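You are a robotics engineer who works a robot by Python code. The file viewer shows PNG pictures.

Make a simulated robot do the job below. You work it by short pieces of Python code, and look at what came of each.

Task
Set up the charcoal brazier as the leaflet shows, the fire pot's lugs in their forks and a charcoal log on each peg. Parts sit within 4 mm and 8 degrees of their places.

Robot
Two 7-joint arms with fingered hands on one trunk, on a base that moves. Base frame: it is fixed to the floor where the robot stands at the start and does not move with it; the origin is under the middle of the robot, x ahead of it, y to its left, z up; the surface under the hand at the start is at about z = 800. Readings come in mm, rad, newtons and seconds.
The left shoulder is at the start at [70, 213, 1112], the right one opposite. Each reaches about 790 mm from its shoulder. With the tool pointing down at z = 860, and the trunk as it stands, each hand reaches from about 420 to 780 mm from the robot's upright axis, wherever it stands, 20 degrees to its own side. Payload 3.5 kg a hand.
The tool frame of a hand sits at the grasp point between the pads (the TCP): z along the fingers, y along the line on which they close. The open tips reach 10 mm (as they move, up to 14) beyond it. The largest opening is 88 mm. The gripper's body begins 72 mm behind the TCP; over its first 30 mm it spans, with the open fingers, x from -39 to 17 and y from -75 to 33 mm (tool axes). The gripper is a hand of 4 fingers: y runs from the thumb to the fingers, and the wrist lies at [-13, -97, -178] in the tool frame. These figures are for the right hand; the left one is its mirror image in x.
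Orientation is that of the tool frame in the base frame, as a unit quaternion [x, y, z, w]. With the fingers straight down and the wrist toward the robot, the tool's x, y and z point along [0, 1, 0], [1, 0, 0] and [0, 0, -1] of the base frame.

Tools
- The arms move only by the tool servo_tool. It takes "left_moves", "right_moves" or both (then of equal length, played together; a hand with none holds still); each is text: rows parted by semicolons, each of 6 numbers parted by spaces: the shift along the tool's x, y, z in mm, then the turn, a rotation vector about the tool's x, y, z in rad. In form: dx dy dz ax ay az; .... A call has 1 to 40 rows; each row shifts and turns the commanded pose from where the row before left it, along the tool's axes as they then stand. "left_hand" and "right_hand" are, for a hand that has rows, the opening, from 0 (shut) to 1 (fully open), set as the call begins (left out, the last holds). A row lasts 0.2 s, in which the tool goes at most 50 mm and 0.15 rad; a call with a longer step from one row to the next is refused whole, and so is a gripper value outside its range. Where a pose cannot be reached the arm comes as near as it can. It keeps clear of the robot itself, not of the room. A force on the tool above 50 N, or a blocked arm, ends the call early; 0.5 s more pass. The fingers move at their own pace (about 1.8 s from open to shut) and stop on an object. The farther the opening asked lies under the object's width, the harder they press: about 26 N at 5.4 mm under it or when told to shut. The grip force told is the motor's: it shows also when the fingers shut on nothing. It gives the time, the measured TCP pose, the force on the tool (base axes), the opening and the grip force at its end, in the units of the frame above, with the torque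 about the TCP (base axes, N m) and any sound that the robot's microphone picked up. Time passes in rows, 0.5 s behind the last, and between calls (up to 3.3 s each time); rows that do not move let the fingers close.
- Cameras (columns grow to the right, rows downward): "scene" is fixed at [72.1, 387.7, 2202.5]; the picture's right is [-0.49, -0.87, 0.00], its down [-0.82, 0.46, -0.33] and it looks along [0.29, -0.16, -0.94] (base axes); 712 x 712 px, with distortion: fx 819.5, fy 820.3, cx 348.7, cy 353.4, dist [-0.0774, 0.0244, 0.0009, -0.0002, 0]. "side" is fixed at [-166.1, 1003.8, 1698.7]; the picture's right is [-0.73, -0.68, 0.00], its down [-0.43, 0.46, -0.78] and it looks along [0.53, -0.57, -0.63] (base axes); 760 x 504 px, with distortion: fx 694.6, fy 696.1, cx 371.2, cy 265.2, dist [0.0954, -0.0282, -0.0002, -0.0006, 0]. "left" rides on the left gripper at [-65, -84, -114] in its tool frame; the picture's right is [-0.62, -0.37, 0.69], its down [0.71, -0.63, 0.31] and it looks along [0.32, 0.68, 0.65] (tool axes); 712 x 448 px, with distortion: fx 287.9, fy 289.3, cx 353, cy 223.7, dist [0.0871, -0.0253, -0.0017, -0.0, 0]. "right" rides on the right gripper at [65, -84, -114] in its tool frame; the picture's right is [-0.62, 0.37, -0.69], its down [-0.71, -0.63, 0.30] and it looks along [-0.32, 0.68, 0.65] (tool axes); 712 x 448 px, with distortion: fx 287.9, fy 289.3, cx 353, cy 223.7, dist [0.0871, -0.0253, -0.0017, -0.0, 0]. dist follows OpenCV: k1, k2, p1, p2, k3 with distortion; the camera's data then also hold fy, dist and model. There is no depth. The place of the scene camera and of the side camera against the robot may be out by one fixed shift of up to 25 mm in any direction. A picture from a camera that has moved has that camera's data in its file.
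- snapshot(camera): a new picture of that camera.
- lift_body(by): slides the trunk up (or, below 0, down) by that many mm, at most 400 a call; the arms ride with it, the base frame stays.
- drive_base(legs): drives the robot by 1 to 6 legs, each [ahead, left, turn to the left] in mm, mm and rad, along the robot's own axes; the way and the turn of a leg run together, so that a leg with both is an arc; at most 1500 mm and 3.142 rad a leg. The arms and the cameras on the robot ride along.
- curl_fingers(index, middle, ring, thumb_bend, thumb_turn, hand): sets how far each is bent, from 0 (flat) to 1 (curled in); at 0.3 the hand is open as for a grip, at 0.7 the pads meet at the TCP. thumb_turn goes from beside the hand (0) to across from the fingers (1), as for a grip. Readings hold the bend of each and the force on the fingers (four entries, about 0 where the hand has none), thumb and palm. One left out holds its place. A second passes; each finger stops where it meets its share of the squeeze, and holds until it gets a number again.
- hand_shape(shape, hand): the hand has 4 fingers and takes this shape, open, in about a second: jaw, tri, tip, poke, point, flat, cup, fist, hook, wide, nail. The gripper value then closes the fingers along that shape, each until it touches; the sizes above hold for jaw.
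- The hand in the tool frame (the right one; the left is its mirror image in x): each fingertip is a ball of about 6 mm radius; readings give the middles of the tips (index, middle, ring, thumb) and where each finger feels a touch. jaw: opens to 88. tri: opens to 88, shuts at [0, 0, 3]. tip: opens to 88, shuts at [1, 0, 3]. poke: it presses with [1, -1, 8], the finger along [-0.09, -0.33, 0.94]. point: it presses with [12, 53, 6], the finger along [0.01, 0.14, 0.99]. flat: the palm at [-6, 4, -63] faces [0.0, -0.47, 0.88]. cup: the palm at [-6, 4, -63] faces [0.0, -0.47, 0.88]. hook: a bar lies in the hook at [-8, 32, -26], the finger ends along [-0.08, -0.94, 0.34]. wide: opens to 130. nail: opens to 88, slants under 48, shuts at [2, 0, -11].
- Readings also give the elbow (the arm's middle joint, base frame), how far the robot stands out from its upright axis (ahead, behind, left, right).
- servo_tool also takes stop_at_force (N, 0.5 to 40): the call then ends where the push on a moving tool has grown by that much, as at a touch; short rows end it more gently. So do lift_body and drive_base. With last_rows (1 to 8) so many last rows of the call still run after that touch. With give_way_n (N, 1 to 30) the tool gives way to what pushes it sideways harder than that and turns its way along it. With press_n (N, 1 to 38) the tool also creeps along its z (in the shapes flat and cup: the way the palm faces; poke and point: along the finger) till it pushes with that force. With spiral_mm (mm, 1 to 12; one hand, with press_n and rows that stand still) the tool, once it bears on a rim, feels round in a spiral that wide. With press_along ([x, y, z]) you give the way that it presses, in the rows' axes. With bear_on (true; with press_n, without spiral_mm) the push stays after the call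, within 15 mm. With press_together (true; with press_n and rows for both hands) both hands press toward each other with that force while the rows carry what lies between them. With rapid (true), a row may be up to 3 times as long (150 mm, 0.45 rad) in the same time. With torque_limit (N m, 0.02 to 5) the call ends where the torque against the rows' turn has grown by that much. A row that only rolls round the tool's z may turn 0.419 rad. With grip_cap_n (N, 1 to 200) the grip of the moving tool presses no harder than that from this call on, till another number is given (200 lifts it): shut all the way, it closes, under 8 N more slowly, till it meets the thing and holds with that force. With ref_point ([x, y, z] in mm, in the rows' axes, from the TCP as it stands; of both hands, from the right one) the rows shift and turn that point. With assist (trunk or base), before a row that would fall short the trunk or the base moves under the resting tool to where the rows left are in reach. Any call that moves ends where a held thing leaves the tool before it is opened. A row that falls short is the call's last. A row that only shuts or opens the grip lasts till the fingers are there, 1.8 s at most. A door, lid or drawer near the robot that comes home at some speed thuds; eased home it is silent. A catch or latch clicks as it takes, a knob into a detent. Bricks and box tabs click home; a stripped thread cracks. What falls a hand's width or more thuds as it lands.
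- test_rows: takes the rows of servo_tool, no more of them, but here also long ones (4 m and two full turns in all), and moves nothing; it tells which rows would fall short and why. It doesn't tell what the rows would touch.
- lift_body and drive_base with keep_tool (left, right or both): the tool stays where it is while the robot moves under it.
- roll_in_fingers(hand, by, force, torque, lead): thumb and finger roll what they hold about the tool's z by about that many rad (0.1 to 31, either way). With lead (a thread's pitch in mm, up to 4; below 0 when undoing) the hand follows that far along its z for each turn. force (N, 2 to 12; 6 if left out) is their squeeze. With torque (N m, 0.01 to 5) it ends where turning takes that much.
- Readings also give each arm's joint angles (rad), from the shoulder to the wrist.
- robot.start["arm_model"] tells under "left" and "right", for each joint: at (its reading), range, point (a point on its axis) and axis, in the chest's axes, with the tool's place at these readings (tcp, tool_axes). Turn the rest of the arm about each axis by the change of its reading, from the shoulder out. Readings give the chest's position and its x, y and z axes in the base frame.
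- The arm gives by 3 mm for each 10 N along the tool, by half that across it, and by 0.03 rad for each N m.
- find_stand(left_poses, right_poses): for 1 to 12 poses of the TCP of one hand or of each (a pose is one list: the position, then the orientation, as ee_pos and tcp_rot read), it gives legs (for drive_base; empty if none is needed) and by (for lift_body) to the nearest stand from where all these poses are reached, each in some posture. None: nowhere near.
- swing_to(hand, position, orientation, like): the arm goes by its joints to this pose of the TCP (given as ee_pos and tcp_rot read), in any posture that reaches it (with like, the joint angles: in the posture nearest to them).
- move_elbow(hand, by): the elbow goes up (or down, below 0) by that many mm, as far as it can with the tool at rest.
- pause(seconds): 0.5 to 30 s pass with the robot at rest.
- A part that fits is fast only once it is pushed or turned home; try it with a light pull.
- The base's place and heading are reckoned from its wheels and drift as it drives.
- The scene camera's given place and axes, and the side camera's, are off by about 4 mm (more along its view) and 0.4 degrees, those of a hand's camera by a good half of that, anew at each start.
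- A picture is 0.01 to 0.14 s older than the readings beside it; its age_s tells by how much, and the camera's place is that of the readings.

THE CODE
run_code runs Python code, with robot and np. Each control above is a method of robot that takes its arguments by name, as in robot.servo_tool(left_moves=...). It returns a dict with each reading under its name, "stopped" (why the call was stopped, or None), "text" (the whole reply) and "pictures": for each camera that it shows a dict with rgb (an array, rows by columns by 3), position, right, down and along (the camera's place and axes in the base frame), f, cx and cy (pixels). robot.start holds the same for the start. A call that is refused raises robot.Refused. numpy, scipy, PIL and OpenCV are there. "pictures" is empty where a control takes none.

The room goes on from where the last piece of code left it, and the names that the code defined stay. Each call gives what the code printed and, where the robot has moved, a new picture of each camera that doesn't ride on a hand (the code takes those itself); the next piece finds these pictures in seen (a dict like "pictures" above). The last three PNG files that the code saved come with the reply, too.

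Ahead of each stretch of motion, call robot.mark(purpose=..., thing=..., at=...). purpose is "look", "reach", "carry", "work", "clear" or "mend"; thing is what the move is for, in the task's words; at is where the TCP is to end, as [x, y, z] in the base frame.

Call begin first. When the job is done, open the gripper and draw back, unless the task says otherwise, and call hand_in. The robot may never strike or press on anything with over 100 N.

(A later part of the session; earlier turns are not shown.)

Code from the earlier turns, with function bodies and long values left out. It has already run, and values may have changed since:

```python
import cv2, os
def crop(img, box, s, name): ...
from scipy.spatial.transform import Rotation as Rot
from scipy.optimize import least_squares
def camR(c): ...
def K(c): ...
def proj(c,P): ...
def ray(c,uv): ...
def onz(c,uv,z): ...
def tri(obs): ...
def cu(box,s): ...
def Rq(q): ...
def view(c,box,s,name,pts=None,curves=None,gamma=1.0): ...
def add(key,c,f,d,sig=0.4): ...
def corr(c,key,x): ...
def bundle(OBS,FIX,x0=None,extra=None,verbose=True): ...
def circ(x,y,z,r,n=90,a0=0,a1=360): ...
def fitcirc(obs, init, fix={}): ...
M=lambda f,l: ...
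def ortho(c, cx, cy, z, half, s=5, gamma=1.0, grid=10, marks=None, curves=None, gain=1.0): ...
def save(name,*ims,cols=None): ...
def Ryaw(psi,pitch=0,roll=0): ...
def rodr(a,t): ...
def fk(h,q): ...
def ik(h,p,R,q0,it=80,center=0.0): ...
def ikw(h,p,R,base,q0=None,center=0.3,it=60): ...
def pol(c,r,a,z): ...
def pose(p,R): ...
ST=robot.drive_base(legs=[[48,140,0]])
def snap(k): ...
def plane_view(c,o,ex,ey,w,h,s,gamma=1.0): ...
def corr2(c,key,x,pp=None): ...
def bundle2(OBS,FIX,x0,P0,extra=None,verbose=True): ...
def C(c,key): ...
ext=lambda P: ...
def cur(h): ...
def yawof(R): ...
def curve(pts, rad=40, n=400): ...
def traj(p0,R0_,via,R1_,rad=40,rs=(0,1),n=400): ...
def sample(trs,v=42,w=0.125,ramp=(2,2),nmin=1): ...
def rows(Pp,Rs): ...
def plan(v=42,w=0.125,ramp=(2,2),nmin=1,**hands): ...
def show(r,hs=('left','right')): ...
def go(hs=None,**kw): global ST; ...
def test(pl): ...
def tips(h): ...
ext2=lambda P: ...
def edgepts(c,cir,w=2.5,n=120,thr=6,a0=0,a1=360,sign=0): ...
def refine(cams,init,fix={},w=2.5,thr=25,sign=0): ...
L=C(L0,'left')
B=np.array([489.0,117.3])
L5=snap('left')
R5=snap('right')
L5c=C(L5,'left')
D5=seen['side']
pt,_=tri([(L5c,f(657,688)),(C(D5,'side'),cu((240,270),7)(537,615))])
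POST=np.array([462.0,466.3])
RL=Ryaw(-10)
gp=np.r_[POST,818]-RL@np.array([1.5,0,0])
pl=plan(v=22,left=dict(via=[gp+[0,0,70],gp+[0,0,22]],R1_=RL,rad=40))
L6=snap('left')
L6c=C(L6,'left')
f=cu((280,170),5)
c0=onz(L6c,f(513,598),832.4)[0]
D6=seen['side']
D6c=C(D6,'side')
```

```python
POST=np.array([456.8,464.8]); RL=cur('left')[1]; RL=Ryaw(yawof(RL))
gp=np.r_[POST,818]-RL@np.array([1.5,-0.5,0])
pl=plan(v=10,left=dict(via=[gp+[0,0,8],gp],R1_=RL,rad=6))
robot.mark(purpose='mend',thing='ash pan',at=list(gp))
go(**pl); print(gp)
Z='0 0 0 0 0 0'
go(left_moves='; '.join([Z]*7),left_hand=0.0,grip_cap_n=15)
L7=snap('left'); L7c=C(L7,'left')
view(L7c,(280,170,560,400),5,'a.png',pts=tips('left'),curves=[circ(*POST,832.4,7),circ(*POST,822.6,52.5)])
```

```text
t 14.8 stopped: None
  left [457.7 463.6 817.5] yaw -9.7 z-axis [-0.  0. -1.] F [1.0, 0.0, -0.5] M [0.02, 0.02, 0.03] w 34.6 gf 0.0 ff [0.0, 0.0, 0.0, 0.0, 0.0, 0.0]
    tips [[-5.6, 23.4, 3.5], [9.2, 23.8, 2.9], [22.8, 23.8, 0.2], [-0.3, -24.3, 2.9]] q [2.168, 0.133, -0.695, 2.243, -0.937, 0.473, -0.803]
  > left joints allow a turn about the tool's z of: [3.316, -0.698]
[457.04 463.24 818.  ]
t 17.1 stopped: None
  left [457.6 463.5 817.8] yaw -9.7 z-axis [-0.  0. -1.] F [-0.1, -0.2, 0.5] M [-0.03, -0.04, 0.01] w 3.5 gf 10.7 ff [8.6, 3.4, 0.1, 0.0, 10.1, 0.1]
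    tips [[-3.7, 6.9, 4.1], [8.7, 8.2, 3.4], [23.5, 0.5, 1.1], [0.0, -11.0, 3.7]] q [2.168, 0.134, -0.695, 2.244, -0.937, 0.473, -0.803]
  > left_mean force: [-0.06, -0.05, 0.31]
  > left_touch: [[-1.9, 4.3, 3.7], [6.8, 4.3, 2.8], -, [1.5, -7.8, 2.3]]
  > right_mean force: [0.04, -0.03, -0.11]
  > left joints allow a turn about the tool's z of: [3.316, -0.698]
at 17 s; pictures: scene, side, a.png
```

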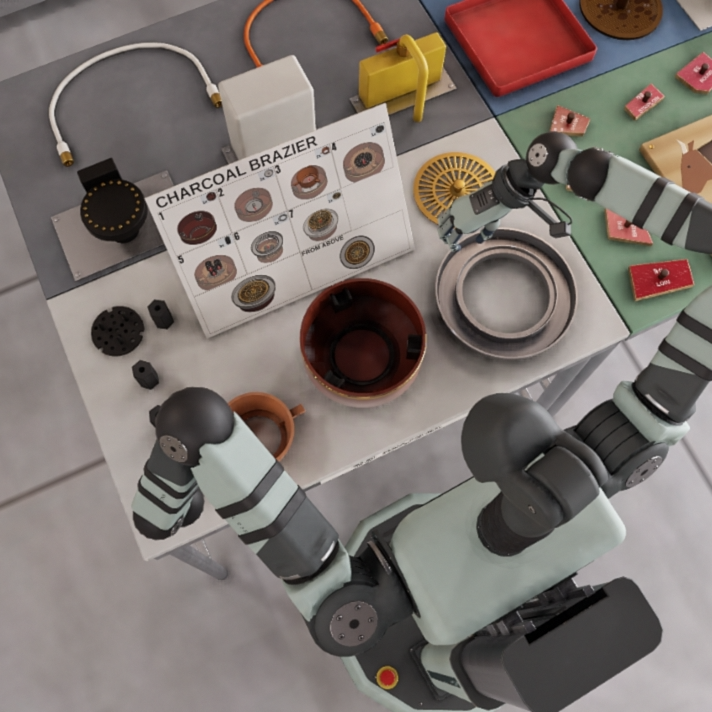

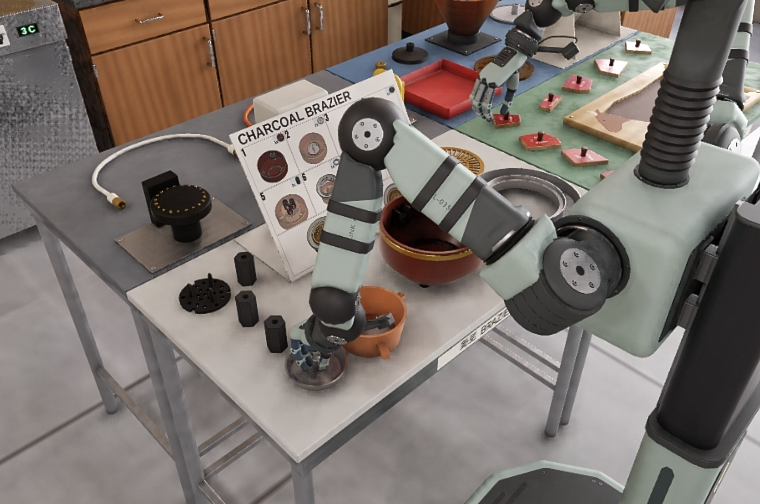

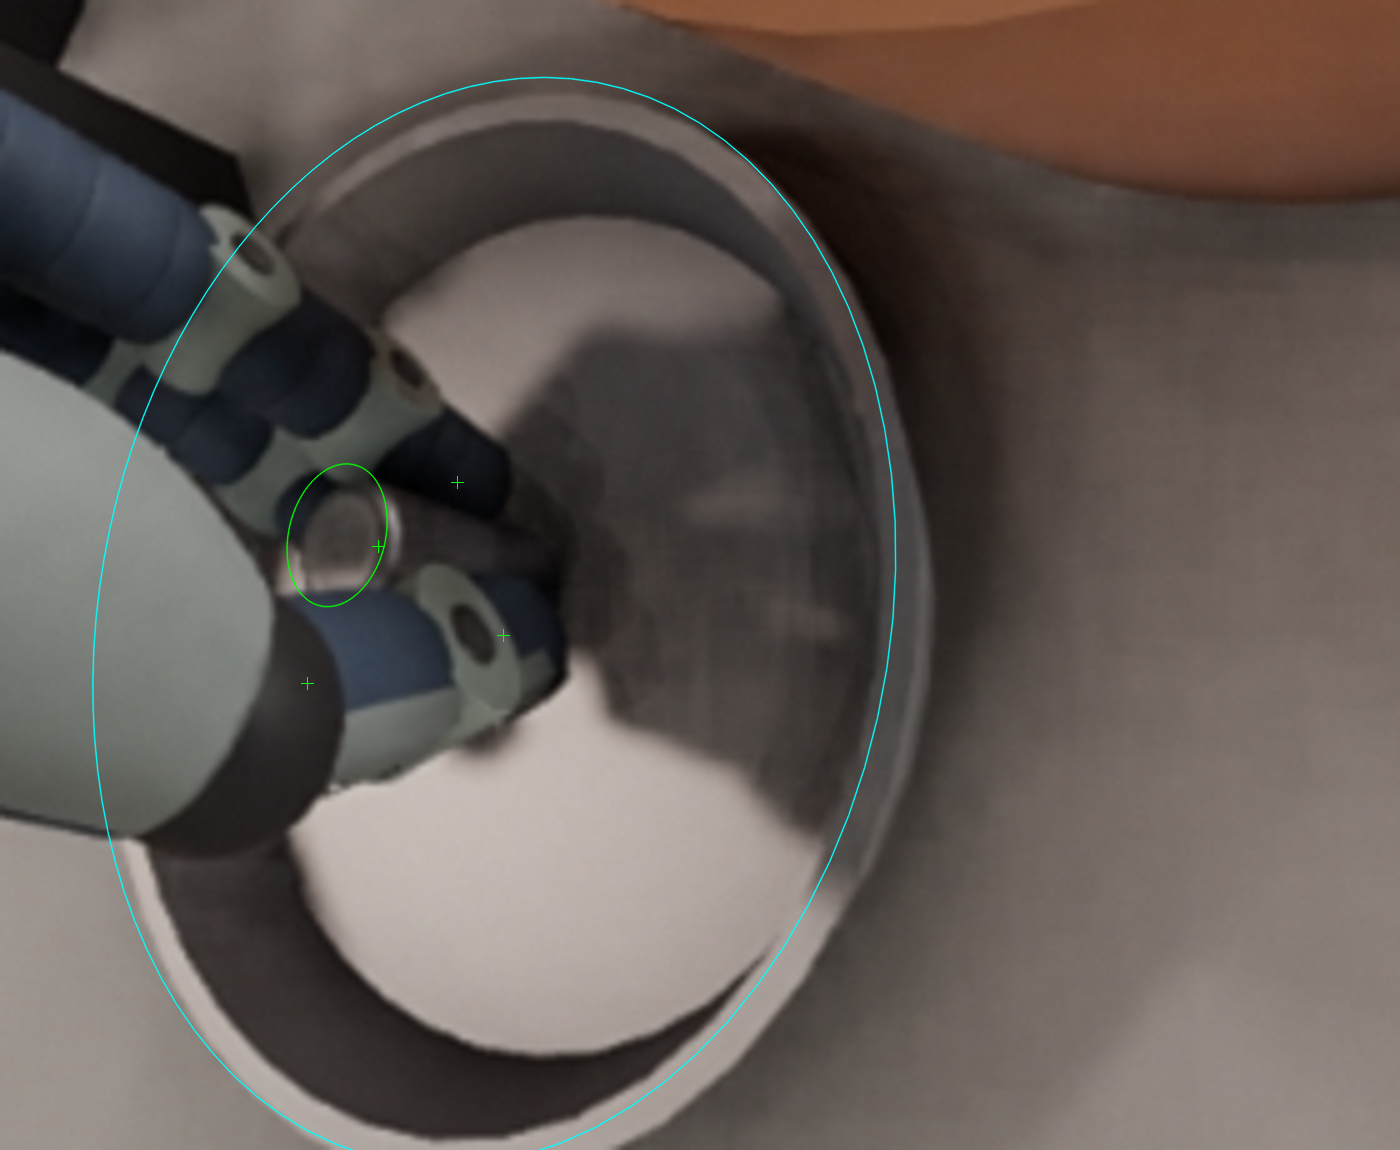

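```python
p0,R0_=cur('left')
pl=plan(v=8,left=dict(via=[p0+[-1,8,28]],R1_=R0_))
robot.mark(purpose='carry',thing='ash pan',at=[489,116,838])
pl['left_moves']+='; '+'; '.join([Z]*3)
go(**pl)
L8=snap('left'); L8c=C(L8,'left')
save('a.png',*[cv2.resize((255*(c['rgb'][170:420,280:500]/255.)**0.7).astype(np.uint8),None,fx=3.5,fy=3.5,interpolation=cv2.INTER_CUBIC) for c in (L7,L8)])
```

```text
t 19.1 stopped: None
  left [456.3 471.6 845.5] yaw -9.7 z-axis [-0.  0. -1.] F [0.1, -0.4, -0.9] M [0.0, -0.01, -0.01] w 3.0 gf 15.1 ff [8.3, 7.6, 0.0, 0.0, 12.6, 0.0]
    tips [[-7.2, 5.4, 3.8], [9.3, 9.2, 3.9], [23.5, 0.5, 1.1], [1.7, -10.5, 1.1]] q [2.253, 0.108, -0.768, 2.276, -0.962, 0.389, -0.803]
  > left_mean force: [-0.25, -0.25, -1.09]
  > left_touch: [[-4.2, 4.2, 4.1], [7.1, 5.7, 2.9], -, [2.2, -5.2, 2.7]]
  > right_mean force: [-0.09, -0.18, -0.1]
  > left joints allow a turn about the tool's z of: [3.316, -0.524]
at 19 s; pictures: scene, side, a.png
```

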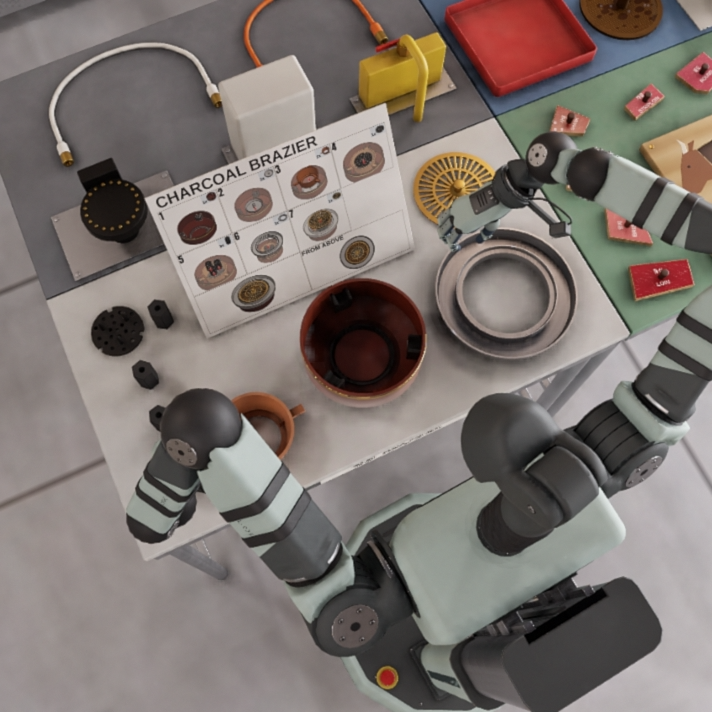

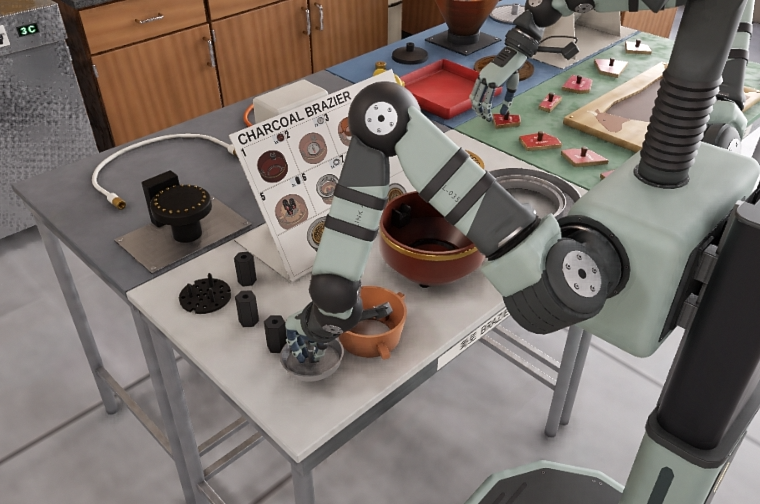

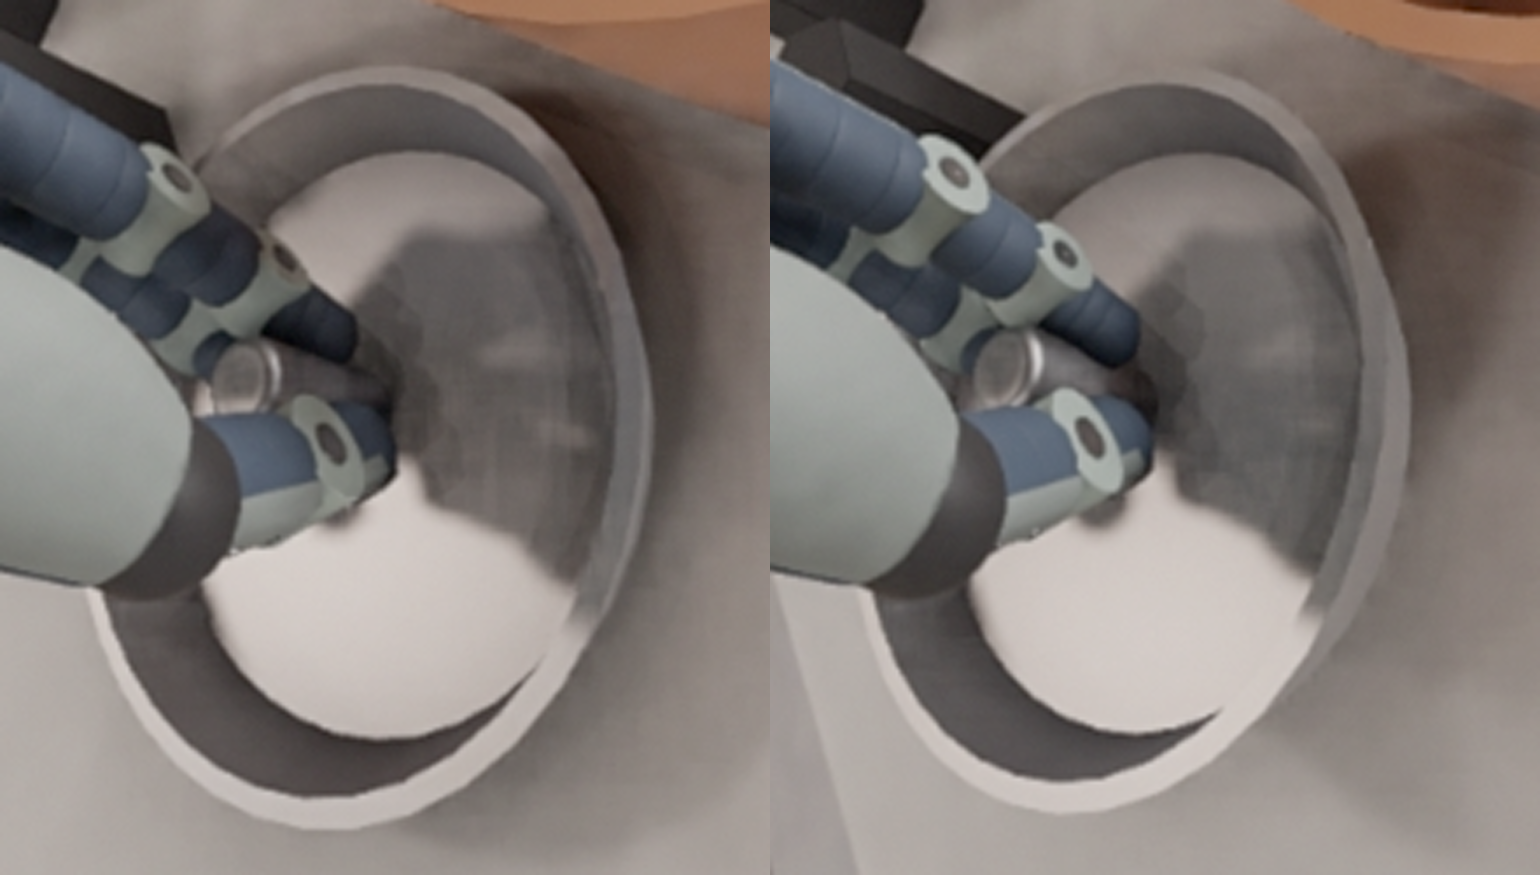

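```python
go(left_moves='; '.join([Z]*6),grip_cap_n=8)
L9=snap('left'); L9c=C(L9,'left')
save('a.png',*[cv2.resize((255*(c['rgb'][170:420,280:500]/255.)**0.7).astype(np.uint8),None,fx=3.5,fy=3.5,interpolation=cv2.INTER_CUBIC) for c in (L8,L9)])
```

```text
t 20.4 stopped: None
  left [456.3 471.6 845.4] yaw -9.7 z-axis [-0.  0. -1.] F [0.1, 0.8, 0.3] M [0.0, 0.02, 0.02] w 3.3 gf 8.7 ff [6.5, 5.2, 0.1, 0.0, 7.5, 0.0]
    tips [[-5.9, 6.2, 4.1], [9.6, 6.9, 2.6], [23.5, 0.5, 1.1], [-0.6, -11.1, 3.1]] q [2.253, 0.108, -0.768, 2.276, -0.962, 0.389, -0.803]
  > left_mean force: [0.05, -0.12, -1.03]
  > left_touch: [[-3.0, 4.6, 4.5], [7.5, 3.6, 3.2], -, [0.1, -7.3, 3.2]]
  > right_mean force: [-0.2, 0.26, 0.19]
  > left joints allow a turn about the tool's z of: [3.316, -0.524]
at 20 s; pictures: scene, side, a.png
```

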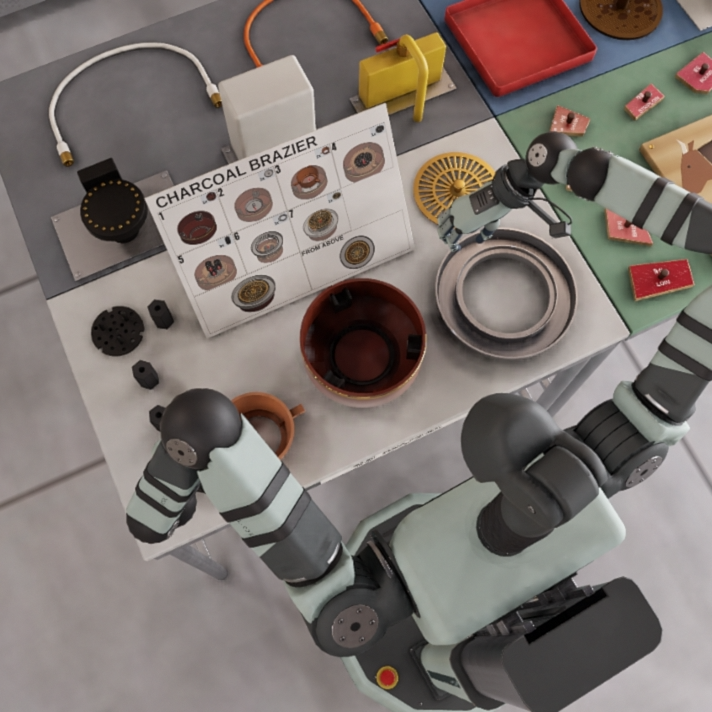

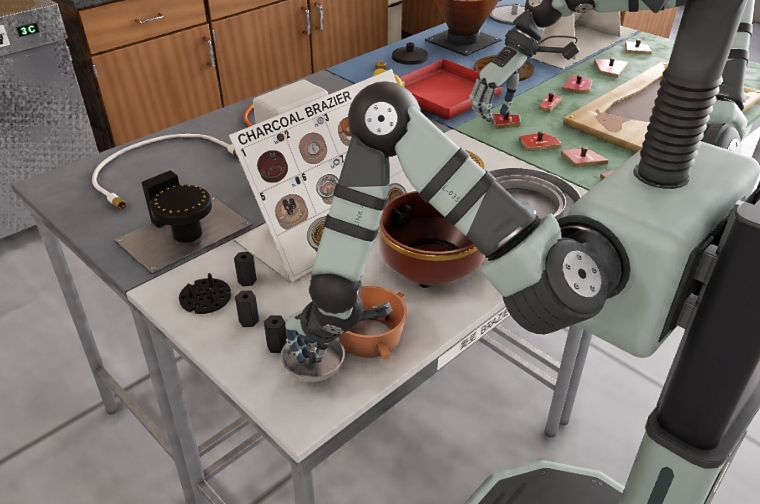

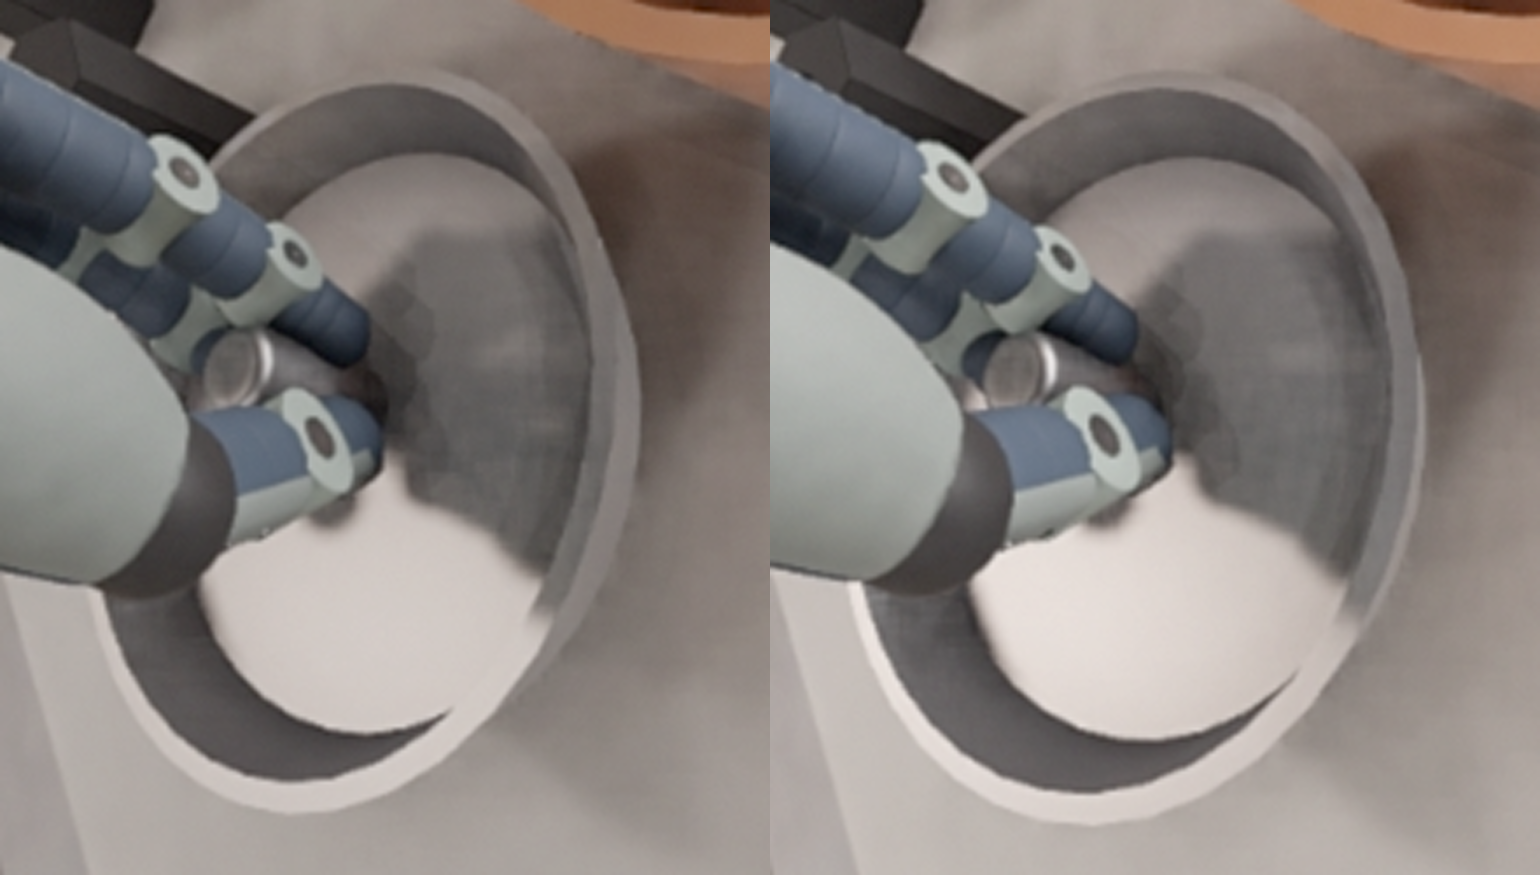

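```python
p0,R0_=cur('left'); RB=Ryaw(-40)
off=np.array([1.5,-1.0,0])
tp=np.r_[B,838]-RB@off
pl=plan(left=dict(via=[p0+[2,6,75],[tp[0],tp[1]+190,965],[tp[0],tp[1],965],tp+[0,0,22]],R1_=RB,rad=[35,60,35],rs=(0.05,0.8)),ramp=(3,3),v=30)
test(pl)
robot.mark(purpose='carry',thing='ash pan',at=list(tp))
go(**pl); print(tp)
L5=snap('left'); R5=snap('right')
p,R=cur('left'); pc=p+R@off
view(C(L5,'left'),(250,100,650,448),3.5,'a.png',curves=[circ(*B,822.8,47.5),circ(pc[0],pc[1],pc[2]+4.5,52.5)],gamma=0.6)
view(C(R5,'right'),(150,30,400,280),5,'b.png',curves=[circ(*B,822.8,47.5),circ(pc[0],pc[1],pc[2]+4.5,52.5)],gamma=0.7)
```

```text
21 rows: every row is in reach
left fingertips at the last pose, as now bent (base frame): [[488.0, 107.0, 857.0], [498.0, 118.0, 858.0], [502.0, 133.0, 860.0], [478.0, 122.0, 858.0]]
t 25.0 stopped: None
  left [487.3 114.7 861.2] yaw -40.4 z-axis [ 0.01 -0.   -1.  ] F [0.3, -0.2, -0.7] M [0.01, -0.03, -0.03] w 2.6 gf 7.8 ff [5.6, 5.5, 0.1, 0.1, 7.5, 0.0]
    tips [[-4.9, 4.6, 3.4], [9.3, 8.0, 2.6], [23.5, 0.5, 1.1], [0.2, -10.6, 2.7]] q [2.398, -0.202, 0.461, 2.07, -0.002, 0.314, -0.288]
  > left_touch: [[-3.1, 2.8, 4.1], [6.6, 5.1, 2.3], -, [1.0, -6.9, 3.4]]
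  > left joints allow a turn about the tool's z of: [3.142, -0.175]
[488.8  115.51 838.  ]
at 25 s; pictures: scene, side, a.png, b.png
```

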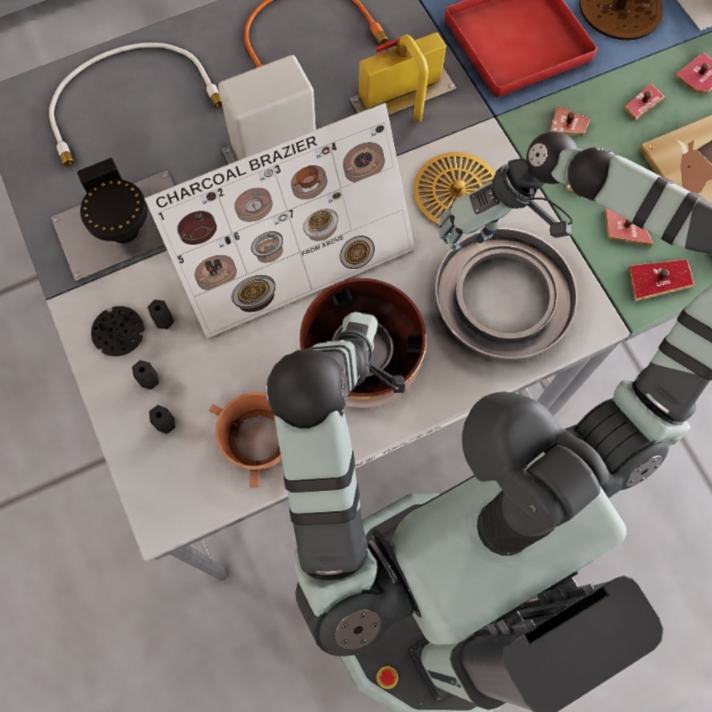

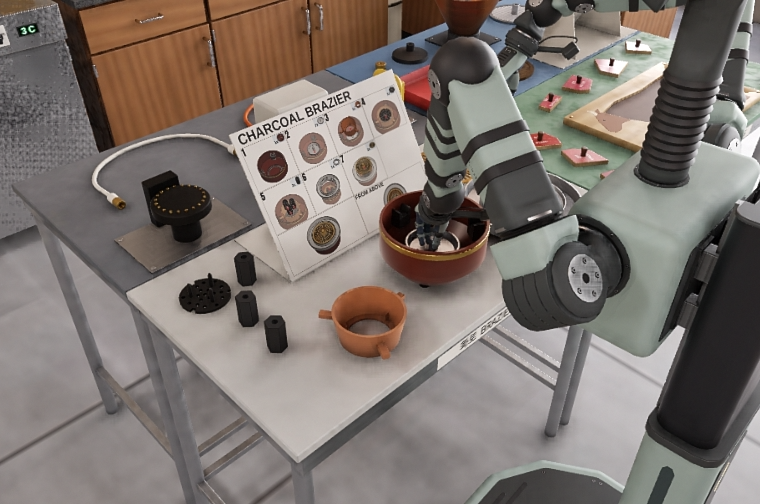

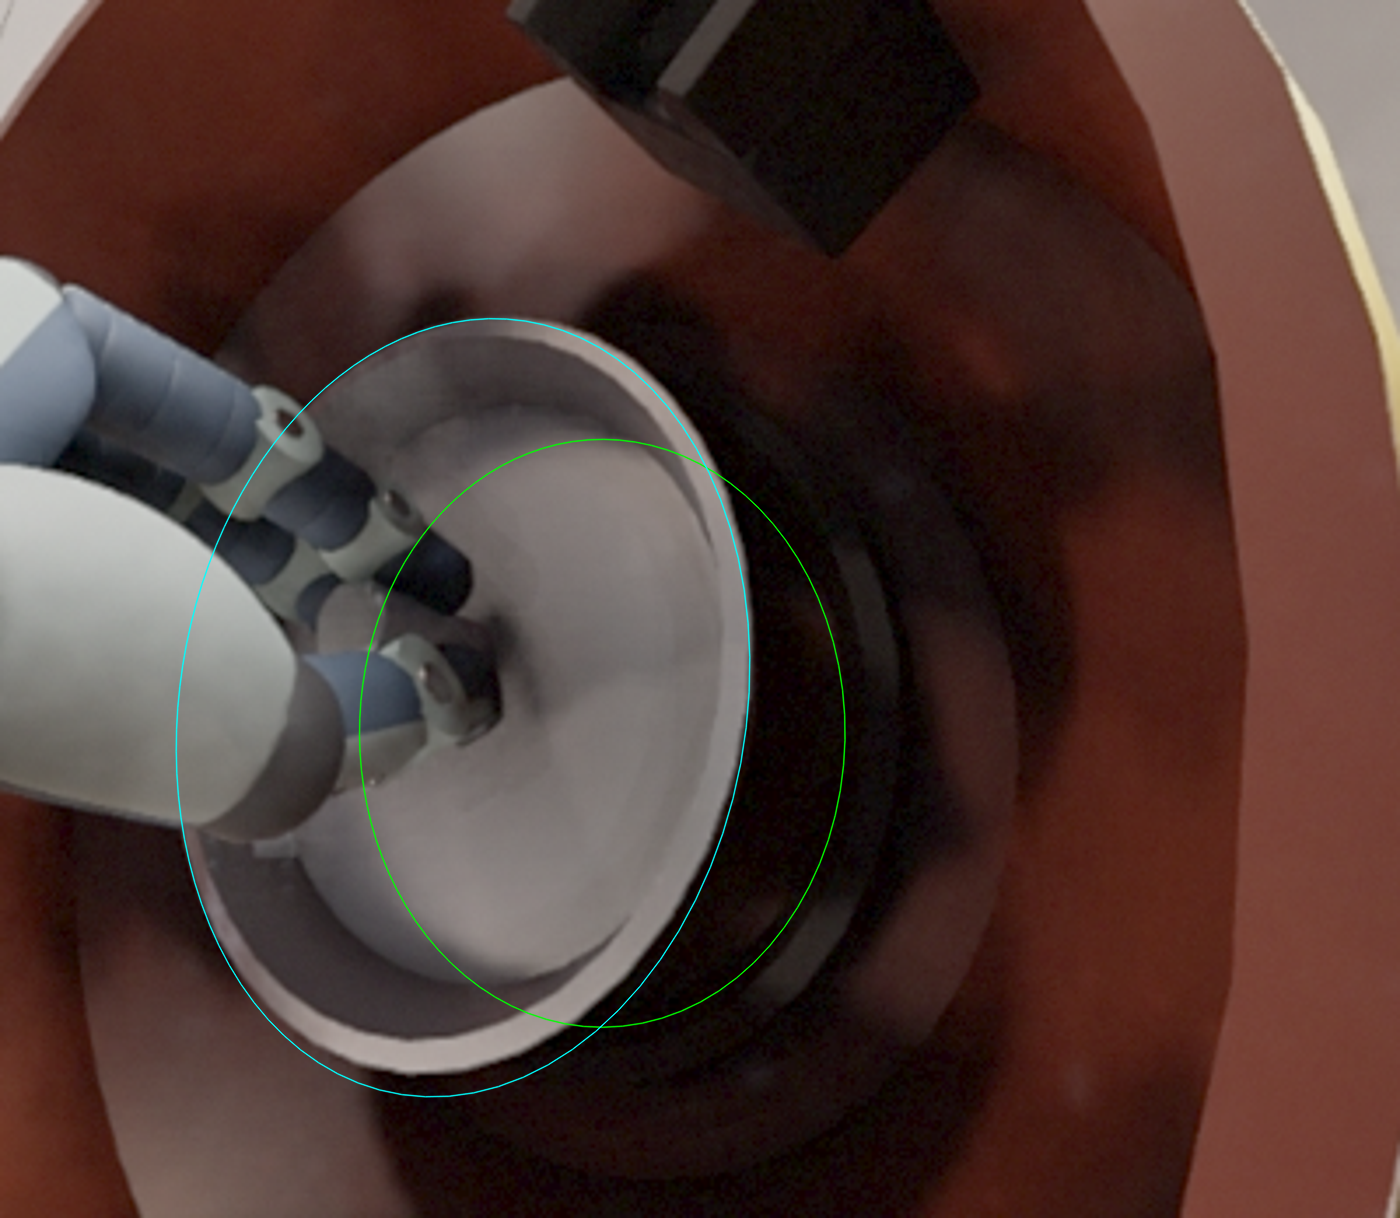

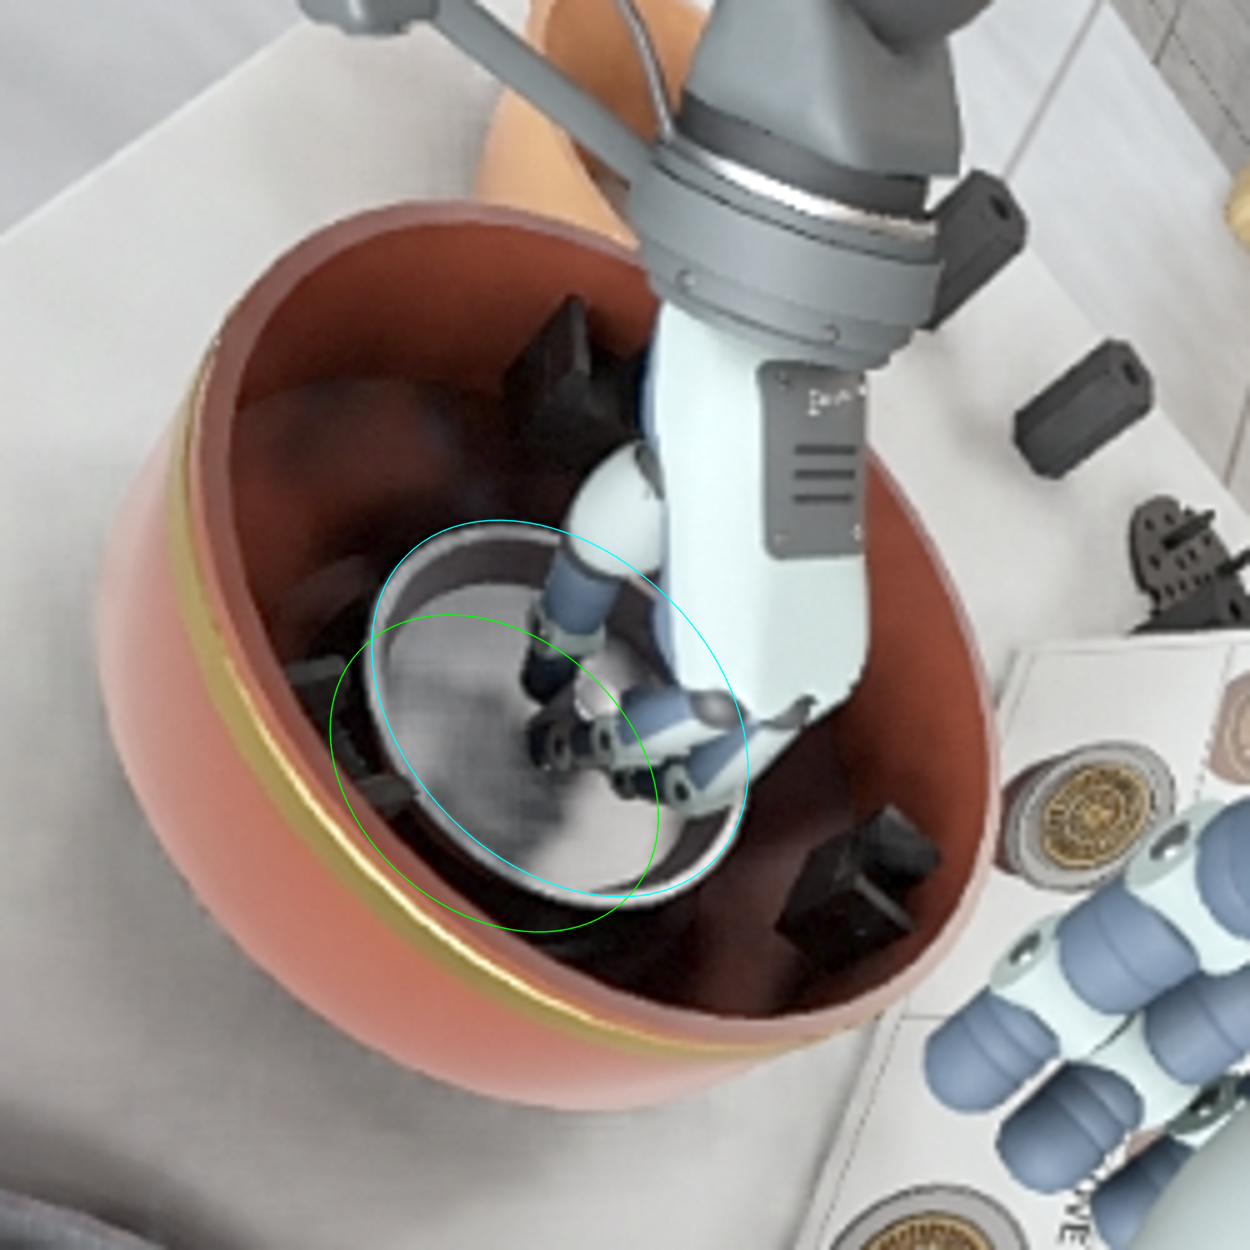

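```python
def tcirc(p,r,n=90,a0=0,a1=360,dz=0):
    Rt=Rot.from_rotvec([p[3],p[4],0]).as_matrix()
    return (circ(0,0,dz,r,n,a0,a1))@Rt.T+np.array(p[:3])
def fitt(obs,init,r,pt=0.2):
    def res(v):
        out=[]
        for o in obs:
            c,uv=o[:2]; rr=o[2] if len(o)>2 else r; dz=o[3] if len(o)>3 else 0
            q=proj(c,tcirc(v,rr,721,dz=dz))
            for u in uv:
                i=min(np.argmin(((q-u)**2).sum(1)),719); t=q[i+1]-q[i]; t/=np.linalg.norm(t); e=u-q[i]
                out.append(e[0]*t[1]-e[1]*t[0])
        return np.r_[out,v[3]/pt,v[4]/pt]
    s=least_squares(res,np.array(init,float),loss='soft_l1',f_scale=0.7,x_scale=[1,1,1,.02,.02],diff_step=None)
    return s.x,np.sqrt(np.mean(res(s.x)**2))
L5c=C(L5,'left'); R5c=C(R5,'right')
fa=cu((250,100),3.5); fb=cu((150,30),5)
pp,e=fitt([(L5c,M(fa,[(510,318),(620,352),(700,450),(750,620),(742,780),(680,920),(580,1020),(420,1074),(290,1030),(205,900)])),(R5c,M(fb,[(490,522),(400,560),(363,660),(400,770),(500,868),(620,908),(720,868),(748,800)]))],[489,117,865,0,0],52.5)
print(pp[:3],np.degrees(pp[3:]),e, 'bottom centre',tcirc(pp,0,1,dz=-20))
print('bowl in L5',refine([(L5c,-180,-60)],[489,117.3,916.8,104.4],fix={2:916.8,3:104.4}))
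print('bowl in R5',refine([(R5c,-10,30),(R5c,110,170)],[489,117.3,916.8,104.4],fix={2:916.8,3:104.4}))
```

```text
[488.54 114.98 864.3 ] [ 1.24 -1.19] 0.8913256434605052 bottom centre [[488.95 115.41 844.31]]
bowl in L5 (array([489.02, 118.3 , 916.8 , 104.4 ]), np.float64(0.51), [56])
bowl in R5 (array([488.38, 116.08, 916.8 , 104.4 ]), np.float64(0.35), [95, 106])
at 25 s; pictures: none, as the robot has not moved
```

```python
p0,R0_=cur('left')
pl=plan(v=5,ramp=(1,2),left=dict(via=[p0+[0,1.9,-6],p0+[0,1.9,-25]],R1_=R0_,rad=4))
robot.mark(purpose='carry',thing='ash pan',at=list(p0+[0,1.9,-22]))
go(**pl,stop_at_force=3)
L5=snap('left'); R5=snap('right'); L5c=C(L5,'left'); R5c=C(R5,'right')
view(L5c,(250,100,650,448),3.5,'a.png',curves=[circ(*B,842.8,52.5)],gamma=0.6)
view(R5c,(150,30,400,280),5,'b.png',curves=[circ(*B,842.8,52.5)],gamma=0.7)
```

```text
t 27.0 stopped: stopped in row 7 (left hand): the force on the tool changed by as much as was asked; the commanded pose now lies on the row's line, as far along as the tool got
  left [487.1 116.6 838.6] yaw -40.4 z-axis [ 0. -0. -1.] F [0.0, -1.5, -0.5] M [-0.03, 0.03, 0.01] w 2.7 gf 8.0 ff [6.2, 5.8, 0.0, 0.1, 7.4, 0.0]
    tips [[-4.9, 4.6, 3.4], [10.0, 9.0, 2.4], [23.5, 0.5, 1.1], [0.2, -10.6, 2.7]] q [2.306, -0.169, 0.476, 2.056, 0.044, 0.367, -0.335]
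  > left_touch: [[-3.5, 2.6, 4.5], [8.2, 4.7, 3.4], -, [0.5, -7.2, 3.3]]
  > left joints allow a turn about the tool's z of: [2.967, -0.175]
  > stopped in row 7 (left hand): the force on the tool changed by as much as was asked; the commanded pose now lies on the row's line, as far along as the tool got
at 27 s; pictures: scene, side, a.png, b.png
```

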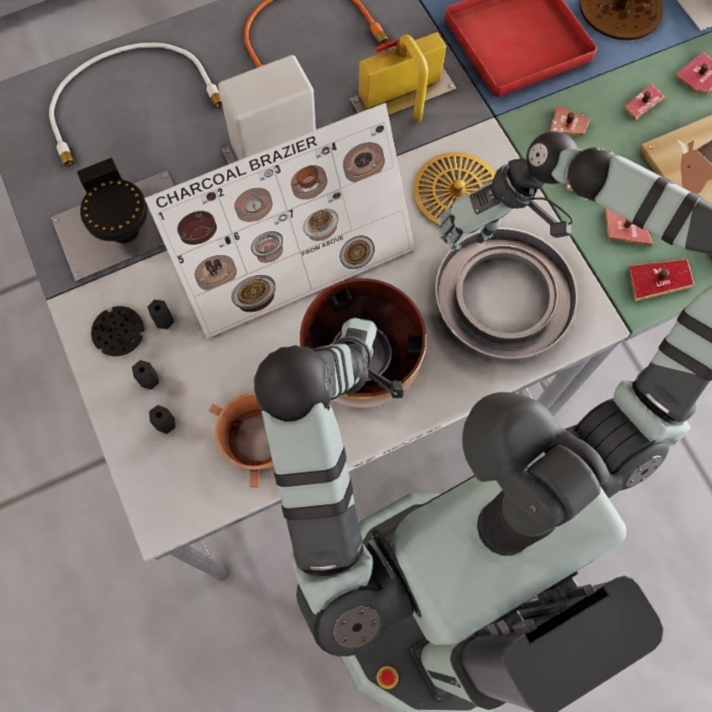

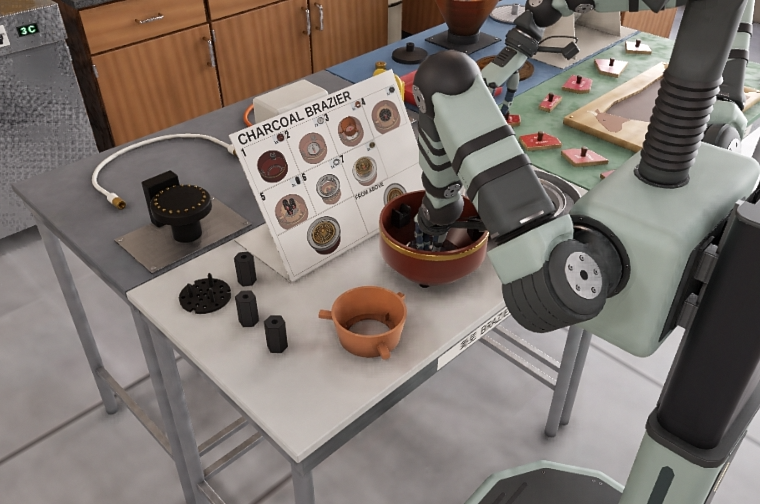

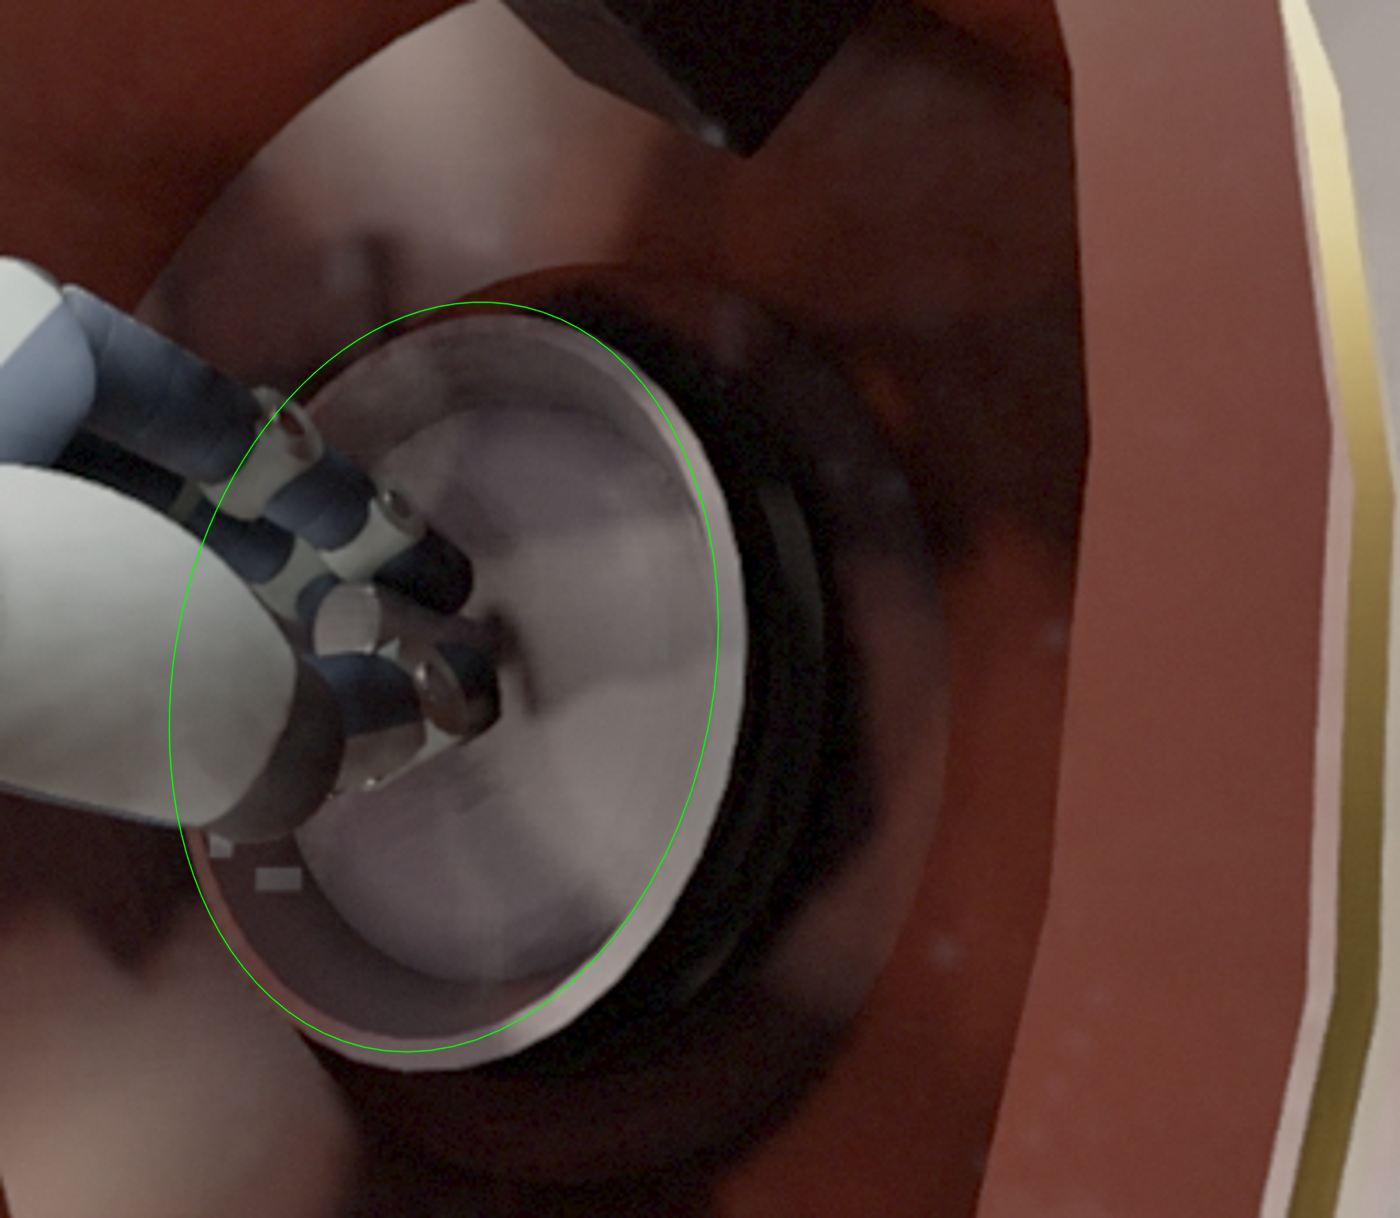

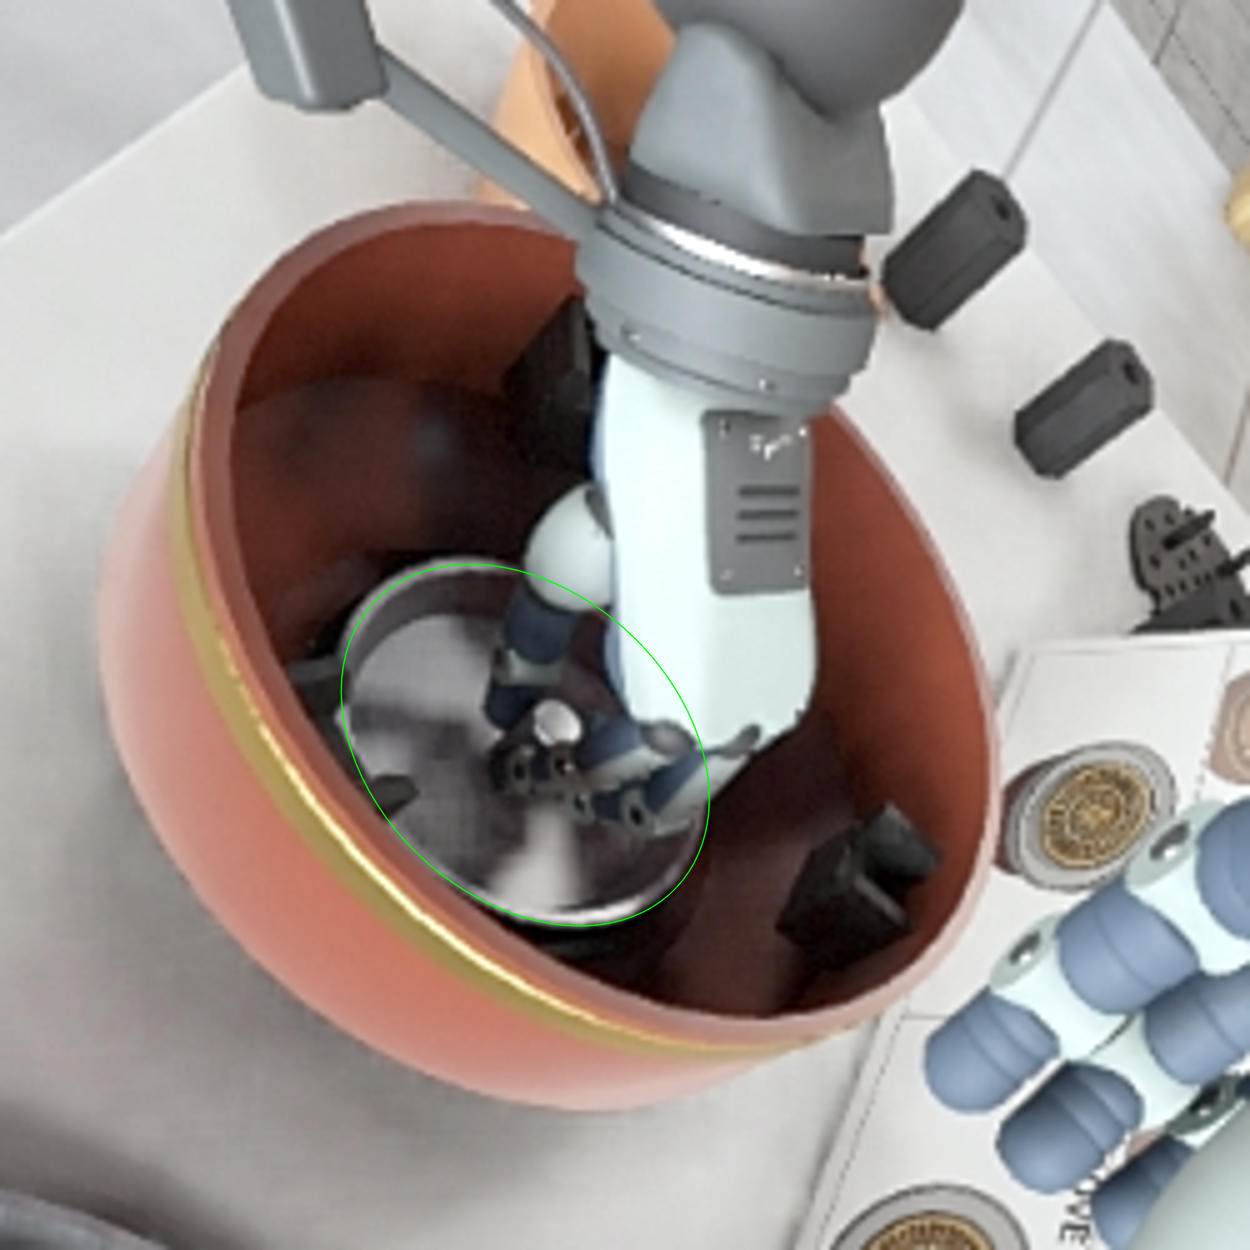

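```python
pp,e=fitt([(L5c,M(fa,[(500,314),(620,352),(700,450),(746,620),(736,780),(675,920),(580,1016),(425,1071),(290,1022),(200,890)])),(R5c,M(fb,[(465,557),(380,585),(337,650),(575,926),(660,900),(706,830)]))],[489,117,842,0,0],52.5)
print(pp[:3],np.degrees(pp[3:]),e, 'bottom centre',tcirc(pp,0,1,dz=-20))
save('a.png',ortho(L5c,*B,831,75,5,0.4,curves=[circ(*B,0,54),circ(*B,0,51)]),ortho(L5c,*B,841,75,5,0.4,curves=[circ(*B,0,52.5)]))
print(refine([(L5c,-180,-60)],[489,117.3,916.8,104.4],fix={2:916.8,3:104.4},w=5))
```

```text
[486.87 118.59 841.37] [ 0.43 -2.33] 0.7377099892405409 bottom centre [[487.68 118.74 821.39]]
(array([501.36, 126.19, 916.8 , 104.4 ]), np.float64(0.87), [34])
at 27 s; pictures: a.png
```

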